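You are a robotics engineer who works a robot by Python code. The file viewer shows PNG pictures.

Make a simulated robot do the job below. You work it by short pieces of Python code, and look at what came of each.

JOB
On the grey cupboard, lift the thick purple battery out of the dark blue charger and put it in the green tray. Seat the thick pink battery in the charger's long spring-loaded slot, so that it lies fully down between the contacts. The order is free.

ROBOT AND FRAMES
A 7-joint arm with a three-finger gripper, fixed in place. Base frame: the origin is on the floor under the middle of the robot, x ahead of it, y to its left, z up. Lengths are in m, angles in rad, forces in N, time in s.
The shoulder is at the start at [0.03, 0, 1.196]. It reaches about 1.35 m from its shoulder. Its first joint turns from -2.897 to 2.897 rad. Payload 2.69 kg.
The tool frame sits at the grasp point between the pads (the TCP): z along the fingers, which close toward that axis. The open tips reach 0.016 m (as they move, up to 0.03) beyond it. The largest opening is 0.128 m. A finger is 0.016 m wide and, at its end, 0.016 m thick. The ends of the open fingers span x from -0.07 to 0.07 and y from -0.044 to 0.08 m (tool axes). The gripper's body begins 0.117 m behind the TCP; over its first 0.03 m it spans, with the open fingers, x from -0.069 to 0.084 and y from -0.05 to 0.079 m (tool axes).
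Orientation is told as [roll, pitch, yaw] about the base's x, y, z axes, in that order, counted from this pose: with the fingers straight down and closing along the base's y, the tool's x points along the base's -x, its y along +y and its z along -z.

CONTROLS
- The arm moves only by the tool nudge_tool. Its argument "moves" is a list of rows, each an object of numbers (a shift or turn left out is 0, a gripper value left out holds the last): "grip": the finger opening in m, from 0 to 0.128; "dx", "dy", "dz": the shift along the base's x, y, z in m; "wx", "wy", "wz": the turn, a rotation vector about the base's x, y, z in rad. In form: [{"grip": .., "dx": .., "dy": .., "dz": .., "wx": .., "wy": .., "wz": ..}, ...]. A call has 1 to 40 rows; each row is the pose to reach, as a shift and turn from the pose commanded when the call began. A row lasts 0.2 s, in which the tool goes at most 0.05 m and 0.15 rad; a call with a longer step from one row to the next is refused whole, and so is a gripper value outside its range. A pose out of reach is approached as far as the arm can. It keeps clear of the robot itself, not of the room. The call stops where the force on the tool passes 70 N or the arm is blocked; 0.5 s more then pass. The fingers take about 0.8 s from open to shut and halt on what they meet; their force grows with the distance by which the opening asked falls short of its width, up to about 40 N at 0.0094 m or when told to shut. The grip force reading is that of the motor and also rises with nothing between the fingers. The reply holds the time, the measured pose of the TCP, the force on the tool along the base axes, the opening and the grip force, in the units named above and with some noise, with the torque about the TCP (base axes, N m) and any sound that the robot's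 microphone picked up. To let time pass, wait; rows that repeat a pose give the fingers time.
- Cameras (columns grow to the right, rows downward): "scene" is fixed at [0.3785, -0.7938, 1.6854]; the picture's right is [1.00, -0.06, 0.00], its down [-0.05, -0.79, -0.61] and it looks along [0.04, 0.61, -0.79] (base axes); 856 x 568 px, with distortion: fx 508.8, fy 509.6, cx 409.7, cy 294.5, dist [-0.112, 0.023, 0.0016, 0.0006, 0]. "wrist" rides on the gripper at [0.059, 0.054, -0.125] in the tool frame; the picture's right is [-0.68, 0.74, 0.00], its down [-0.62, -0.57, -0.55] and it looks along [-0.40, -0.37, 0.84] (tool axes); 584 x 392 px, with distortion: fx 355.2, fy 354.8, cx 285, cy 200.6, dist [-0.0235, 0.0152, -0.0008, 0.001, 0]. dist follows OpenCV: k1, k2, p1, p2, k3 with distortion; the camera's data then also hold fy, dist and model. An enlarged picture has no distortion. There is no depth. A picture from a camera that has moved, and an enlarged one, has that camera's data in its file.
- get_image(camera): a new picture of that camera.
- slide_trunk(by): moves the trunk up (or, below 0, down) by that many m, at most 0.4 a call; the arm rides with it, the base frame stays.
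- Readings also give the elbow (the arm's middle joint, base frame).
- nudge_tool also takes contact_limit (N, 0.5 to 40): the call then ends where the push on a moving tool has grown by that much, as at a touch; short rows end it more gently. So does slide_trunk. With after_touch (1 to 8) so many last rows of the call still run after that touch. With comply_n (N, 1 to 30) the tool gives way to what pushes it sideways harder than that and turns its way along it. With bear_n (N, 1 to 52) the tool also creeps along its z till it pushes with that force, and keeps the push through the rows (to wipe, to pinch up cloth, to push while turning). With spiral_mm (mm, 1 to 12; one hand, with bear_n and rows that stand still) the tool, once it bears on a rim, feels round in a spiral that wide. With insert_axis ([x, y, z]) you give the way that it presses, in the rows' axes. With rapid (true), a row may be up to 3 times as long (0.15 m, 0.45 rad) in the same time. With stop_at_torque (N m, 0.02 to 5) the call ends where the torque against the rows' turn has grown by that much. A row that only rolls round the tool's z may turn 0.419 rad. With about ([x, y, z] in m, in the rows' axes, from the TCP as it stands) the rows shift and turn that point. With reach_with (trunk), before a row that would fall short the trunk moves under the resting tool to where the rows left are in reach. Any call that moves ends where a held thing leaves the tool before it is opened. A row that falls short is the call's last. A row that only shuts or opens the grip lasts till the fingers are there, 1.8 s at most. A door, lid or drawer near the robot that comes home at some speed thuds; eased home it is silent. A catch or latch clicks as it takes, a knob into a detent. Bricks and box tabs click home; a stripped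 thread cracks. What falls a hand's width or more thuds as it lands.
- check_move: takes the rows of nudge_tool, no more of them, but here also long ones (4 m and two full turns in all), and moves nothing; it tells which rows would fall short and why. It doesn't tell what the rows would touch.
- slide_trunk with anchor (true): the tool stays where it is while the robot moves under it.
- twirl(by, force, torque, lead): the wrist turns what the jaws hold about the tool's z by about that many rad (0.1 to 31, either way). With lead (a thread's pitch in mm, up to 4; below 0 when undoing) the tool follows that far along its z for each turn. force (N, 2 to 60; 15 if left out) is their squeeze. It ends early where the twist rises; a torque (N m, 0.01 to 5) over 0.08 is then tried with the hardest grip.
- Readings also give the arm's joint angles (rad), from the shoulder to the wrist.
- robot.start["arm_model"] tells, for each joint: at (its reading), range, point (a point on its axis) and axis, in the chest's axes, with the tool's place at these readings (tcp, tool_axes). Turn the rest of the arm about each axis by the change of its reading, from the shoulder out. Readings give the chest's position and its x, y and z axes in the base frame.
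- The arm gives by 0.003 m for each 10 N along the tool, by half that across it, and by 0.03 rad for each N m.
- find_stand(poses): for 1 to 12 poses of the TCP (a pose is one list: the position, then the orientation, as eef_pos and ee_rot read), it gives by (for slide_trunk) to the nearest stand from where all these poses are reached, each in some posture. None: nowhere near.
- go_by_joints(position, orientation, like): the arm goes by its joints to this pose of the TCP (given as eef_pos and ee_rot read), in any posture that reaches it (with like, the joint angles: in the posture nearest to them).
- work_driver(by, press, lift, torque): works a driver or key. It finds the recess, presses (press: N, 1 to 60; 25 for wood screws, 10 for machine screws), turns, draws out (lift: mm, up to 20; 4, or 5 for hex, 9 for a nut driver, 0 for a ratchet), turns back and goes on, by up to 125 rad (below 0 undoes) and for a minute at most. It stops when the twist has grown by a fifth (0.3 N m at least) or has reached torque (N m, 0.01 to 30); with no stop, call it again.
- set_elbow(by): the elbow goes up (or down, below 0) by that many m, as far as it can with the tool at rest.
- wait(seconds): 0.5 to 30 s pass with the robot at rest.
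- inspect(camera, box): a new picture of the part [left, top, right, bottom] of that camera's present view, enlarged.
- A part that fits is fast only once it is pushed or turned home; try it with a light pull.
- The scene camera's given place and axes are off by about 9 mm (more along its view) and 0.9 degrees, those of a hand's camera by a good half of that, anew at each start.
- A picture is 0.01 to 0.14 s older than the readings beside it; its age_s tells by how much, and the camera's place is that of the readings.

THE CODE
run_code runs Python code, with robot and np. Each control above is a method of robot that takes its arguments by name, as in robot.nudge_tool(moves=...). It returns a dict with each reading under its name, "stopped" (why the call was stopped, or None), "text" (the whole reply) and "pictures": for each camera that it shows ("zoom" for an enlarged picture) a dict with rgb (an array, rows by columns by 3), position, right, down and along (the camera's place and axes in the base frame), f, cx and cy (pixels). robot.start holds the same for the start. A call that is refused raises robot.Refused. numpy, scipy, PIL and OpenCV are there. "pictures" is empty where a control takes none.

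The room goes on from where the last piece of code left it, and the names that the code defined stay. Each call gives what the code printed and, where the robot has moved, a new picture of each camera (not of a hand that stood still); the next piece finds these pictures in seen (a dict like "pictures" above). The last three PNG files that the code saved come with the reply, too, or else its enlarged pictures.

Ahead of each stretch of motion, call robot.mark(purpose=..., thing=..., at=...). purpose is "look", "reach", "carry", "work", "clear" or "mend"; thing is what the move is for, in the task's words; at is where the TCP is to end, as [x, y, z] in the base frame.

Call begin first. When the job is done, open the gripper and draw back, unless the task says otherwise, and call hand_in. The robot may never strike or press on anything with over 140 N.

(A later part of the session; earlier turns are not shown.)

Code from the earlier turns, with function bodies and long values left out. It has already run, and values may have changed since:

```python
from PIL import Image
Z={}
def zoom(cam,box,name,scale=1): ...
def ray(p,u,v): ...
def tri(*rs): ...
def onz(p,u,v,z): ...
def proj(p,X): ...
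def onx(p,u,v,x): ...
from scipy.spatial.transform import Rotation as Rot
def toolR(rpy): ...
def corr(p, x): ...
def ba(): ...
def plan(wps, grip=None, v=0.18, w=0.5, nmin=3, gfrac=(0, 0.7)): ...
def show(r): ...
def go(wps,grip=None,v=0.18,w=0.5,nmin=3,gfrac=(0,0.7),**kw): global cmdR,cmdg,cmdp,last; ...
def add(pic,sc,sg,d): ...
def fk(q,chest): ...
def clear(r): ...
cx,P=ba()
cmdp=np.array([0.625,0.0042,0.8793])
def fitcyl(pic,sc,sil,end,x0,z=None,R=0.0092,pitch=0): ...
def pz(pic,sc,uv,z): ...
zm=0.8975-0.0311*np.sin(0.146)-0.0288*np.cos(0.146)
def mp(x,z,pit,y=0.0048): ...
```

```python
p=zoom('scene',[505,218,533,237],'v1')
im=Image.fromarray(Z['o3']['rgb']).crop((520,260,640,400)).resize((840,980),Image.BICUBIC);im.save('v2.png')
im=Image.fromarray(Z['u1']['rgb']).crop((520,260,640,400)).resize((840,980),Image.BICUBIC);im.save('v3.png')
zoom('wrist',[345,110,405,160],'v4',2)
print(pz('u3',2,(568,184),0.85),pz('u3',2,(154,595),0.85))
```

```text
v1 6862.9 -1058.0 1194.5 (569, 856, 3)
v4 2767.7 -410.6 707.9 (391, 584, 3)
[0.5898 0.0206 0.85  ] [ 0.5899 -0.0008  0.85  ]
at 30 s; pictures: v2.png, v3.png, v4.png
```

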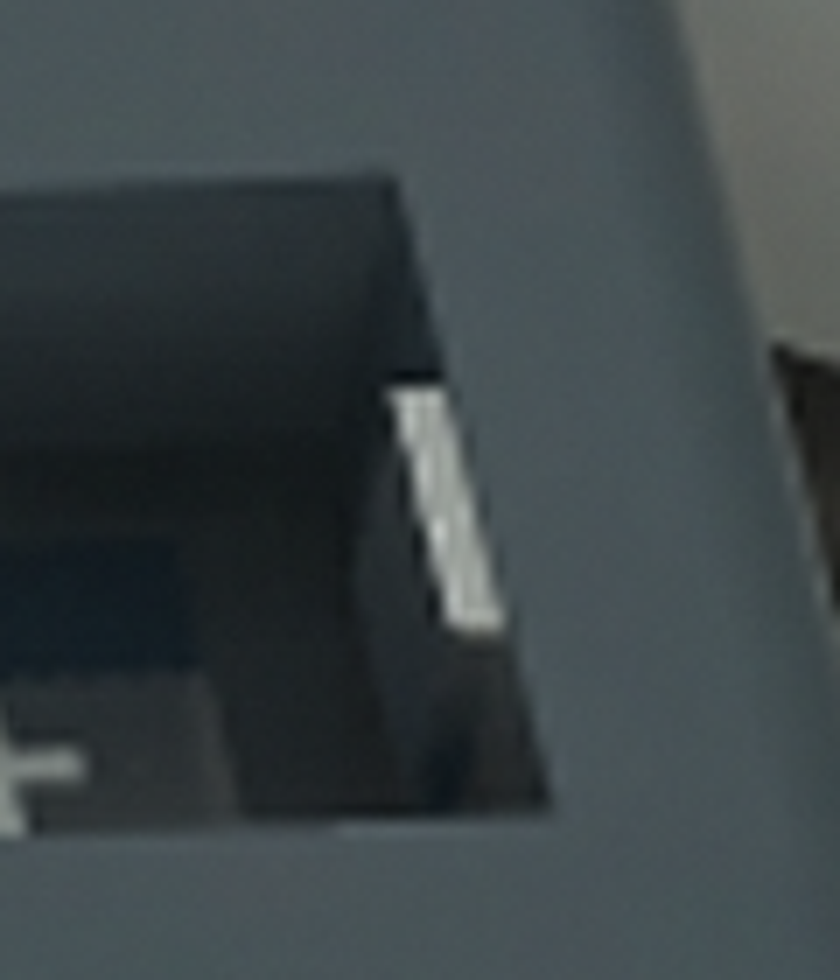

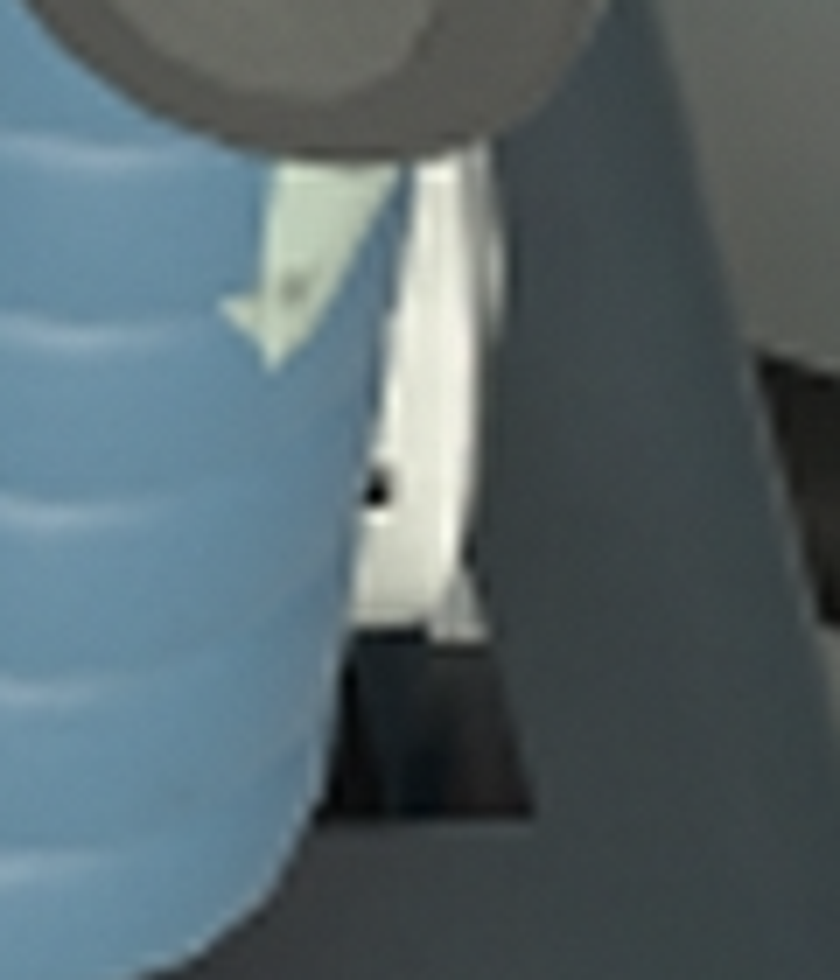

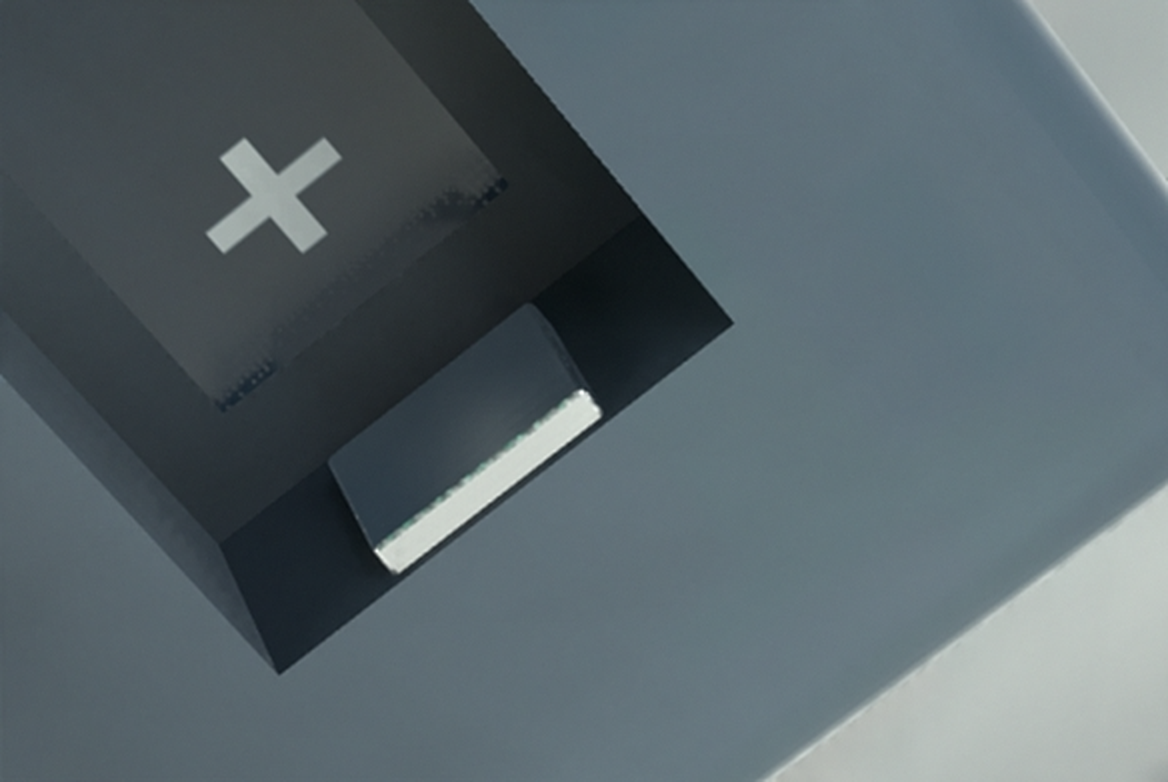

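```python
r15=go([mp(0.5902,0.8514,-0.075)],v=0.004,w=0.1,contact_limit=20)
zoom('scene',[480,208,535,245],'w1')
zoom('wrist',[195,80,285,140],'w3',2)
```

```text
{'stopped': None, 'clock': 31.5, 'eef_pos': [0.6187, 0.0067, 0.882], 'ee_rot': [0.003, -0.068, 0.0], 'wrist_force': [0.7, -0.6, 0.3], 'moment': [0.02, 0.05, 0.0], 'finger_gap': 0.0292, 'grip_force': 23.6, 'joint angles': [-0.009, 0.115, 0.473, 1.895, 0.003, 0.586, 0.005], 'elbow': [0.2536, 0.002, 1.5353], 'chest position': [-0.0001, -0.0006, 1.0587]}
  > joints allow a turn about the tool's z of: [2.967, -2.967]
w1 6862.9 -901.5 1207.9 (569, 856, 3)
w3 2295.6 583.9 783.2 (391, 584, 3)
at 31 s; pictures: scene, wrist, w1.png, w3.png
```

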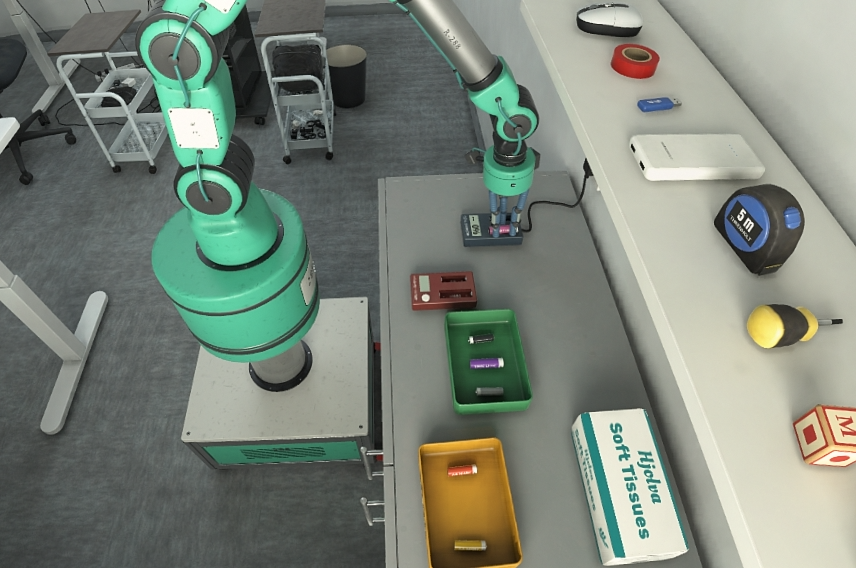

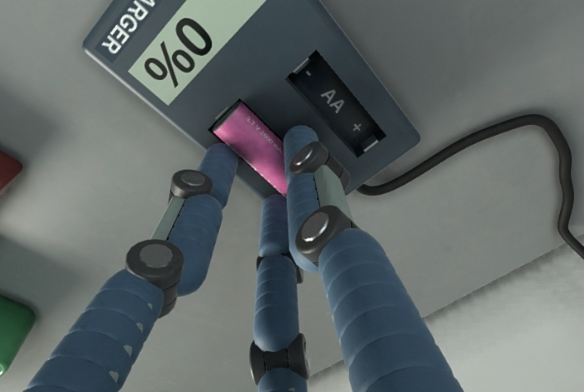

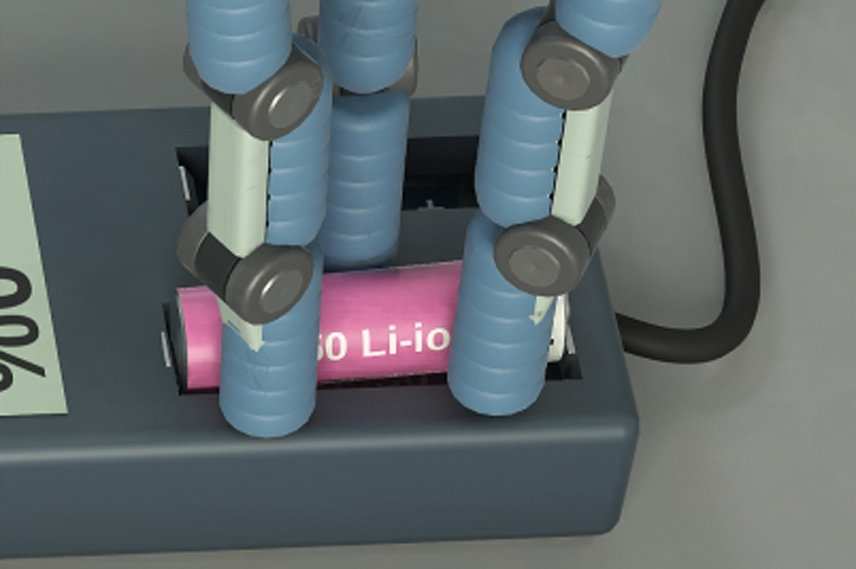

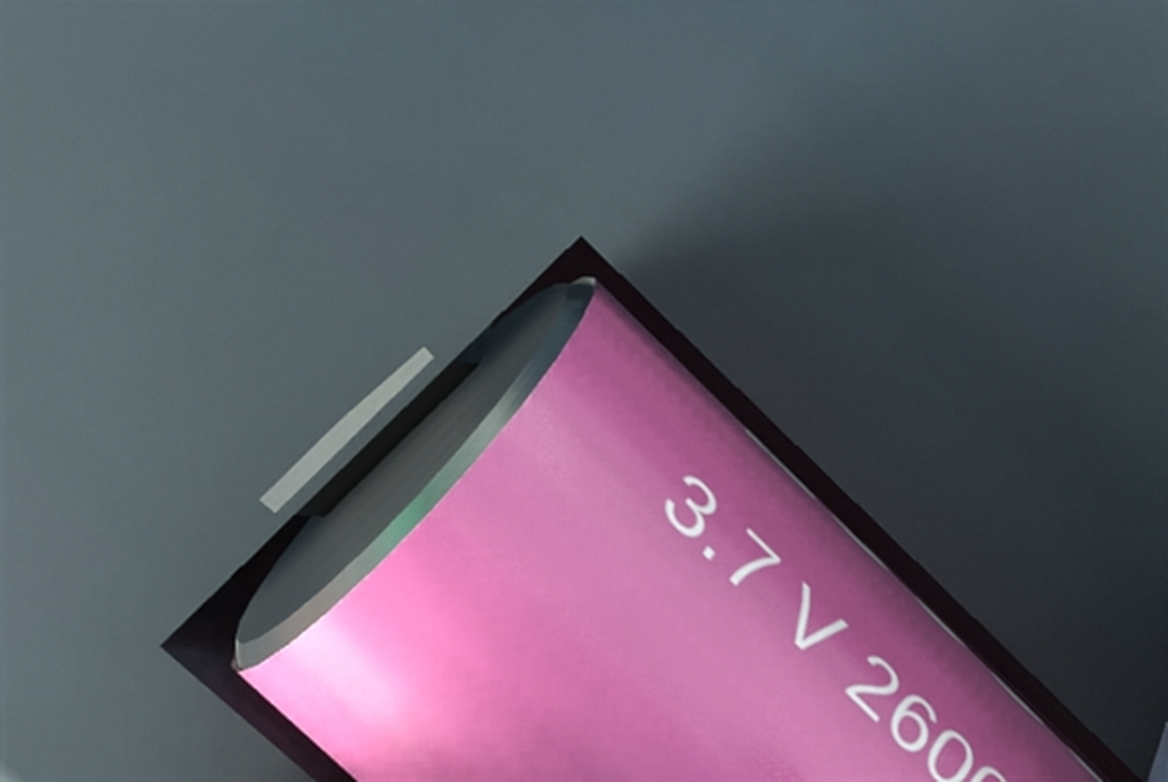

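```python
robot.mark(purpose='work',thing='thick pink battery',at=[0.621,0.005,0.879])
r16=go([mp(0.5900,0.8503,-0.02),mp(0.5900,0.8472,0.0)],v=0.004,w=0.1,contact_limit=25)
zoom('scene',[480,208,535,245],'x1')
zoom('wrist',[195,80,285,140],'x3',2)
```

```text
{'stopped': None, 'clock': 34.0, 'eef_pos': [0.6207, 0.0062, 0.8794], 'ee_rot': [0.003, 0.001, 0.003], 'wrist_force': [-3.3, -0.1, 8.1], 'moment': [-0.11, 0.05, -0.05], 'finger_gap': 0.0292, 'grip_force': 23.3, 'joint angles': [-0.009, 0.159, 0.457, 1.855, 0.002, 0.672, 0.005], 'elbow': [0.2692, 0.0021, 1.5291], 'chest position': [-0.0004, -0.0005, 1.0588]}
  > joints allow a turn about the tool's z of: [2.967, -2.967]
x1 6862.9 -901.5 1207.9 (569, 856, 3)
x3 2295.6 583.9 783.2 (391, 584, 3)
at 34 s; pictures: scene, wrist, x1.png, x3.png
```

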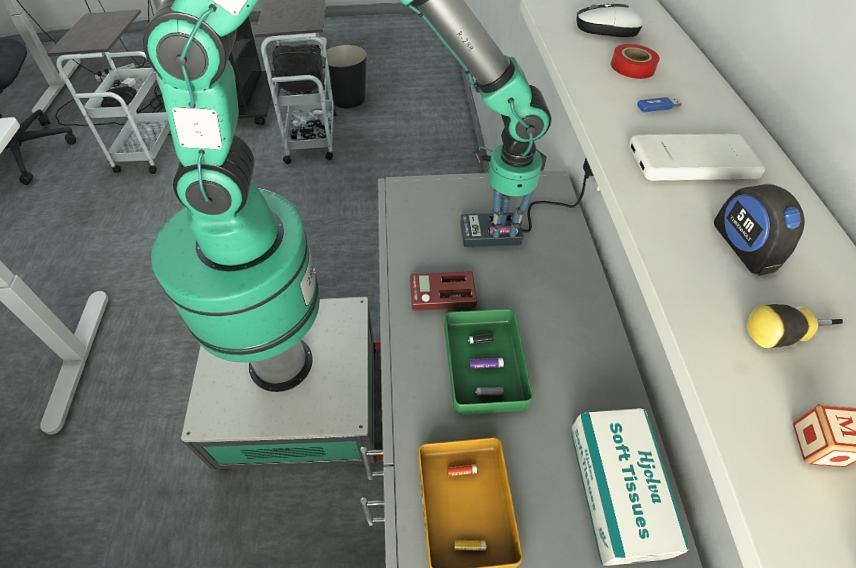

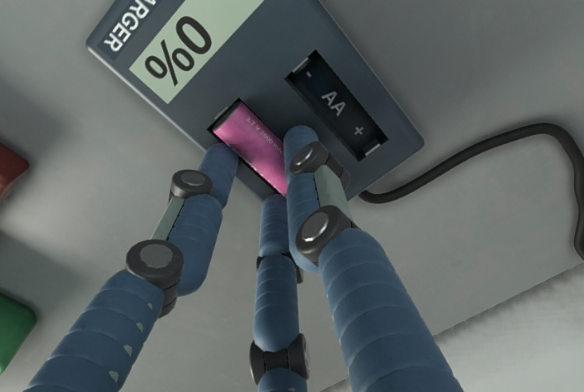

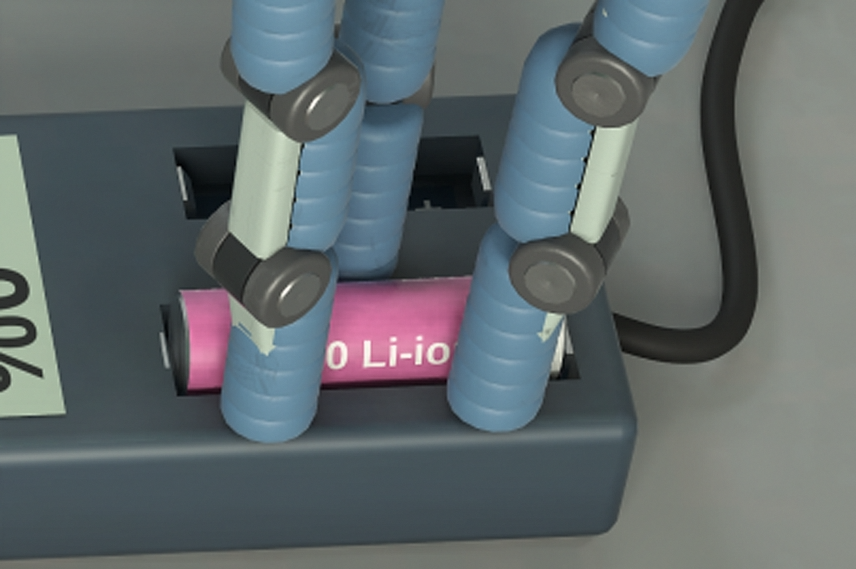

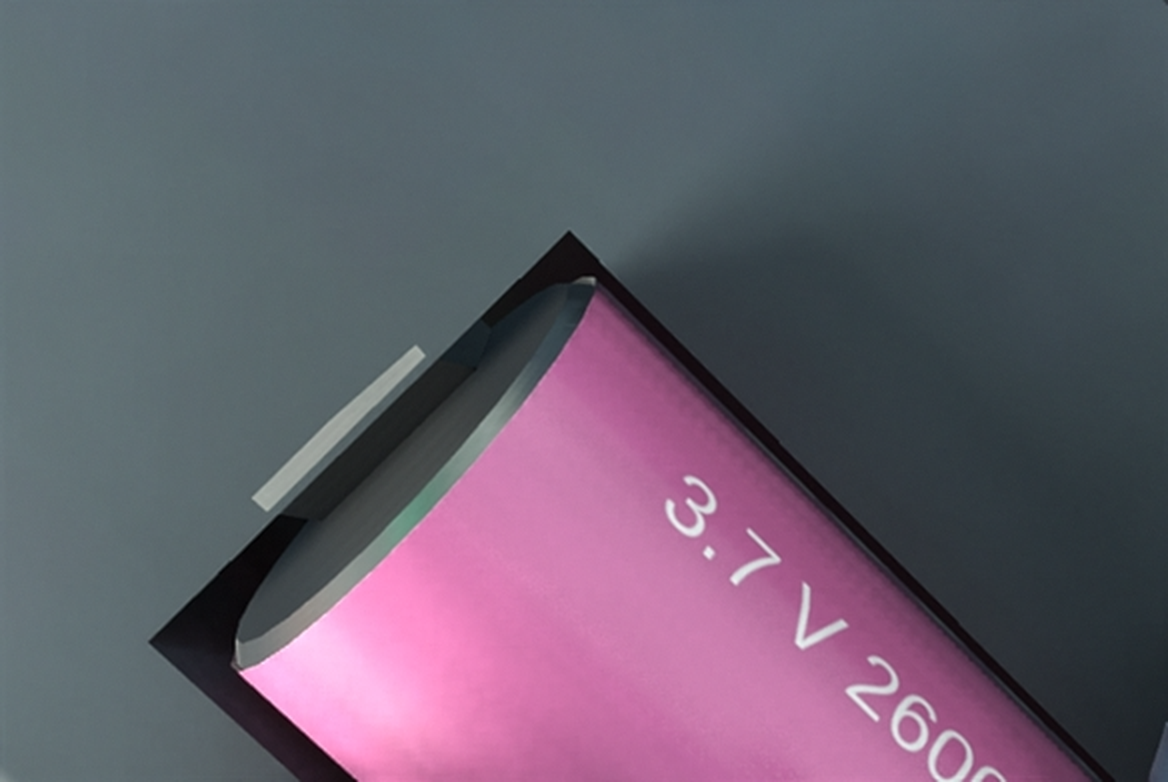

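```python
robot.mark(purpose='clear',thing='thick pink battery',at=[0.55,0.02,0.975])
r=robot.nudge_tool(moves=[{'dz':0.0032},{'dz':0.0032,'grip':0.05}]);show(r);cmdp=cmdp+[0,0,0.0032]
r17=go([([0.6185,0.0048,0.902],[0,-0.06,0.004]),([0.55,0.02,0.975],[0,-0.15,0.0])],v=0.13)
print(clear(r17))
zoom('scene',[480,208,535,245],'y1')
a=Z['a']['rgb'];b=Z['y1']['rgb']
Image.fromarray(np.vstack([a[230:440],b[230:440]])).resize((1284,630),Image.LANCZOS).save('cmp.png')
zoom('scene',[390,190,620,568],'y2')
```

```text
{'stopped': None, 'clock': 35.3, 'eef_pos': [0.6198, 0.0072, 0.8799], 'ee_rot': [0.001, 0.001, 0.004], 'wrist_force': [0.6, 0.6, 2.7], 'moment': [-0.03, -0.03, 0.0], 'finger_gap': 0.0498, 'grip_force': 0.1, 'joint angles': [-0.01, 0.155, 0.457, 1.857, 0.002, 0.67, 0.007], 'elbow': [0.2704, 0.0024, 1.5305], 'chest position': [-0.0002, -0.0006, 1.0588]}
  > joints allow a turn about the tool's z of: [2.967, -2.967]
{'stopped': None, 'clock': 37.2, 'eef_pos': [0.549, 0.0186, 0.974], 'ee_rot': [0.002, -0.15, 0.001], 'wrist_force': [0.4, 0.2, 0.3], 'moment': [-0.01, 0.02, -0.01], 'finger_gap': 0.0498, 'grip_force': 0.0, 'joint angles': [-0.04, -0.134, 0.433, 2.066, -0.009, 0.625, 0.045], 'elbow': [0.1169, 0.0037, 1.5813], 'chest position': [-0.0, -0.0006, 1.0588]}
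  > joints allow a turn about the tool's z of: [2.967, -2.967]
(np.float64(0.10882965395807506), np.float64(45.50283983564167), array([0.5056, 0.0184, 1.2509]))
y1 6862.9 -901.5 1207.9 (569, 856, 3)
y2 734.9 283.1 154.7 (569, 856, 3)
at 37 s; pictures: scene, wrist, y1.png, cmp.png, y2.png
```

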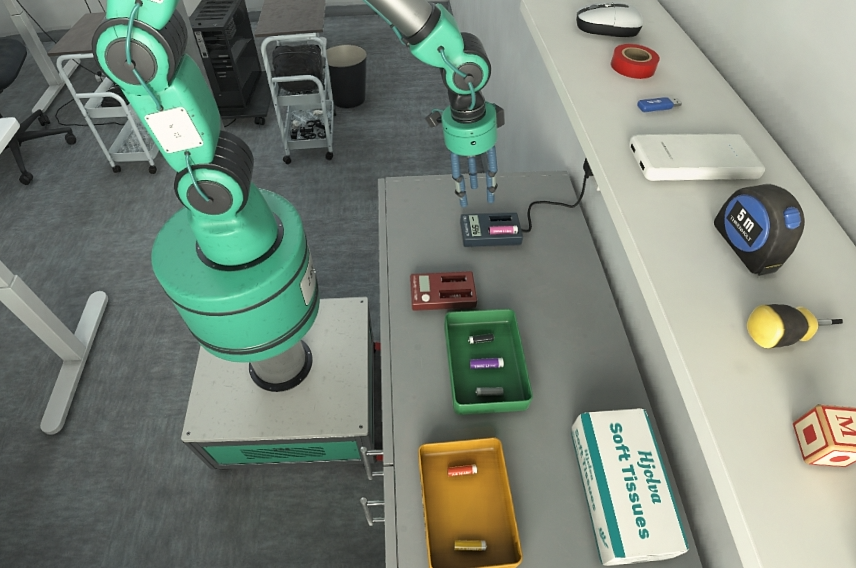

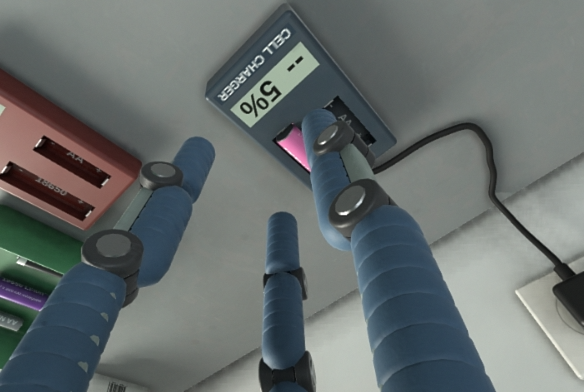

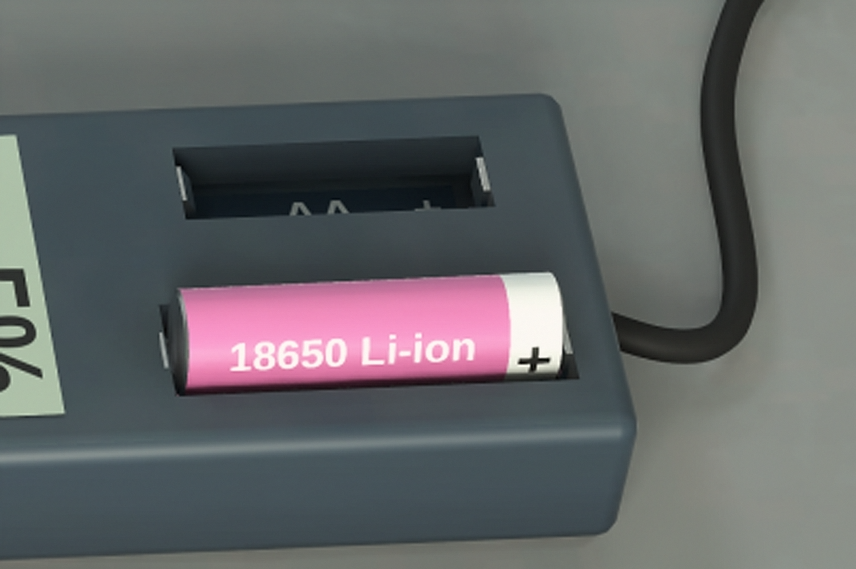

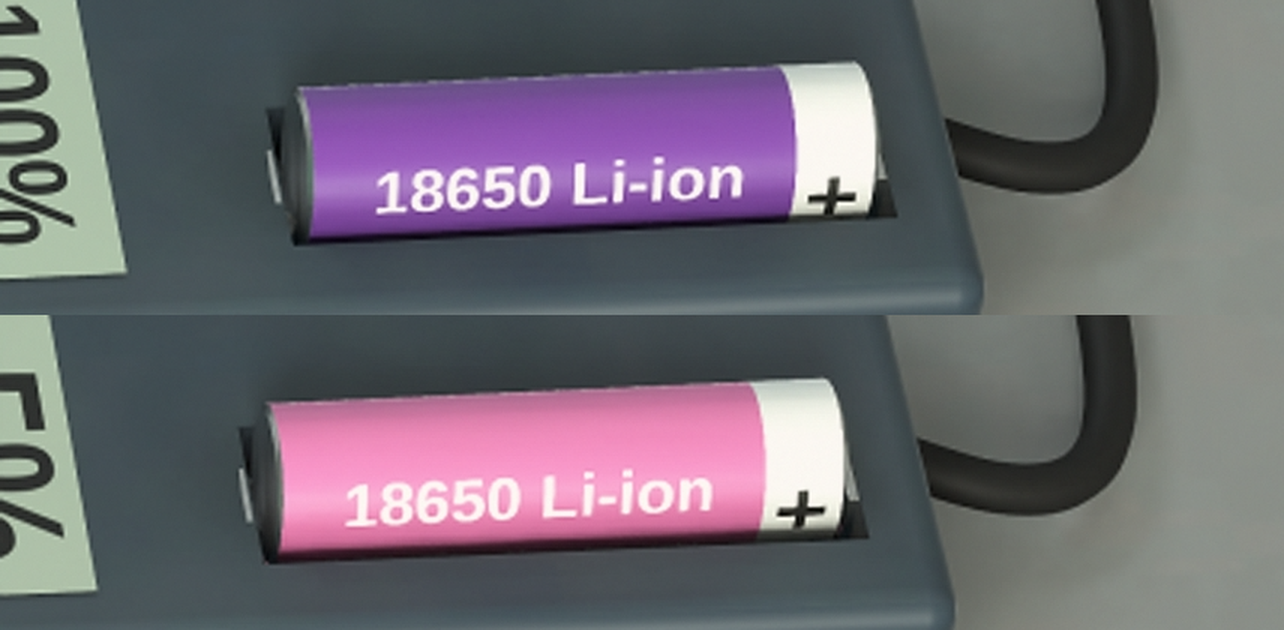

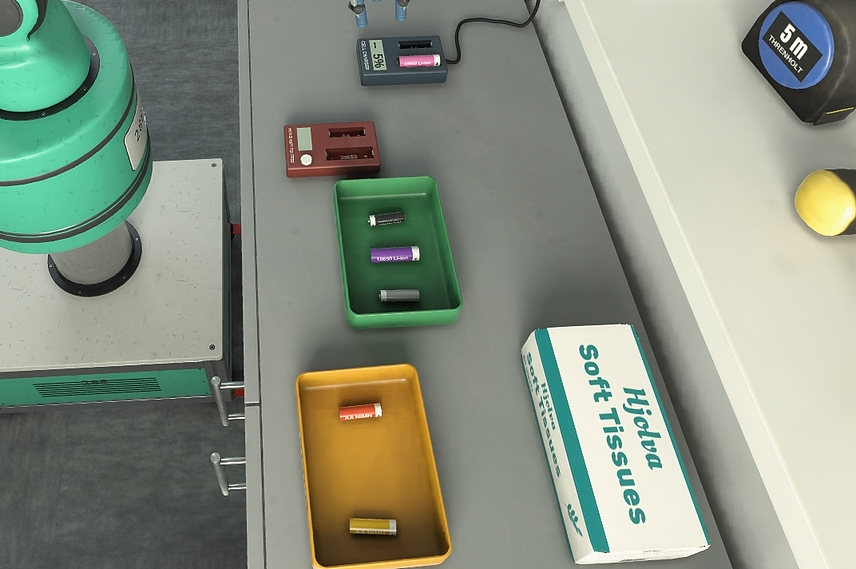

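Request:
hand_in()

```text
Handed in.
```

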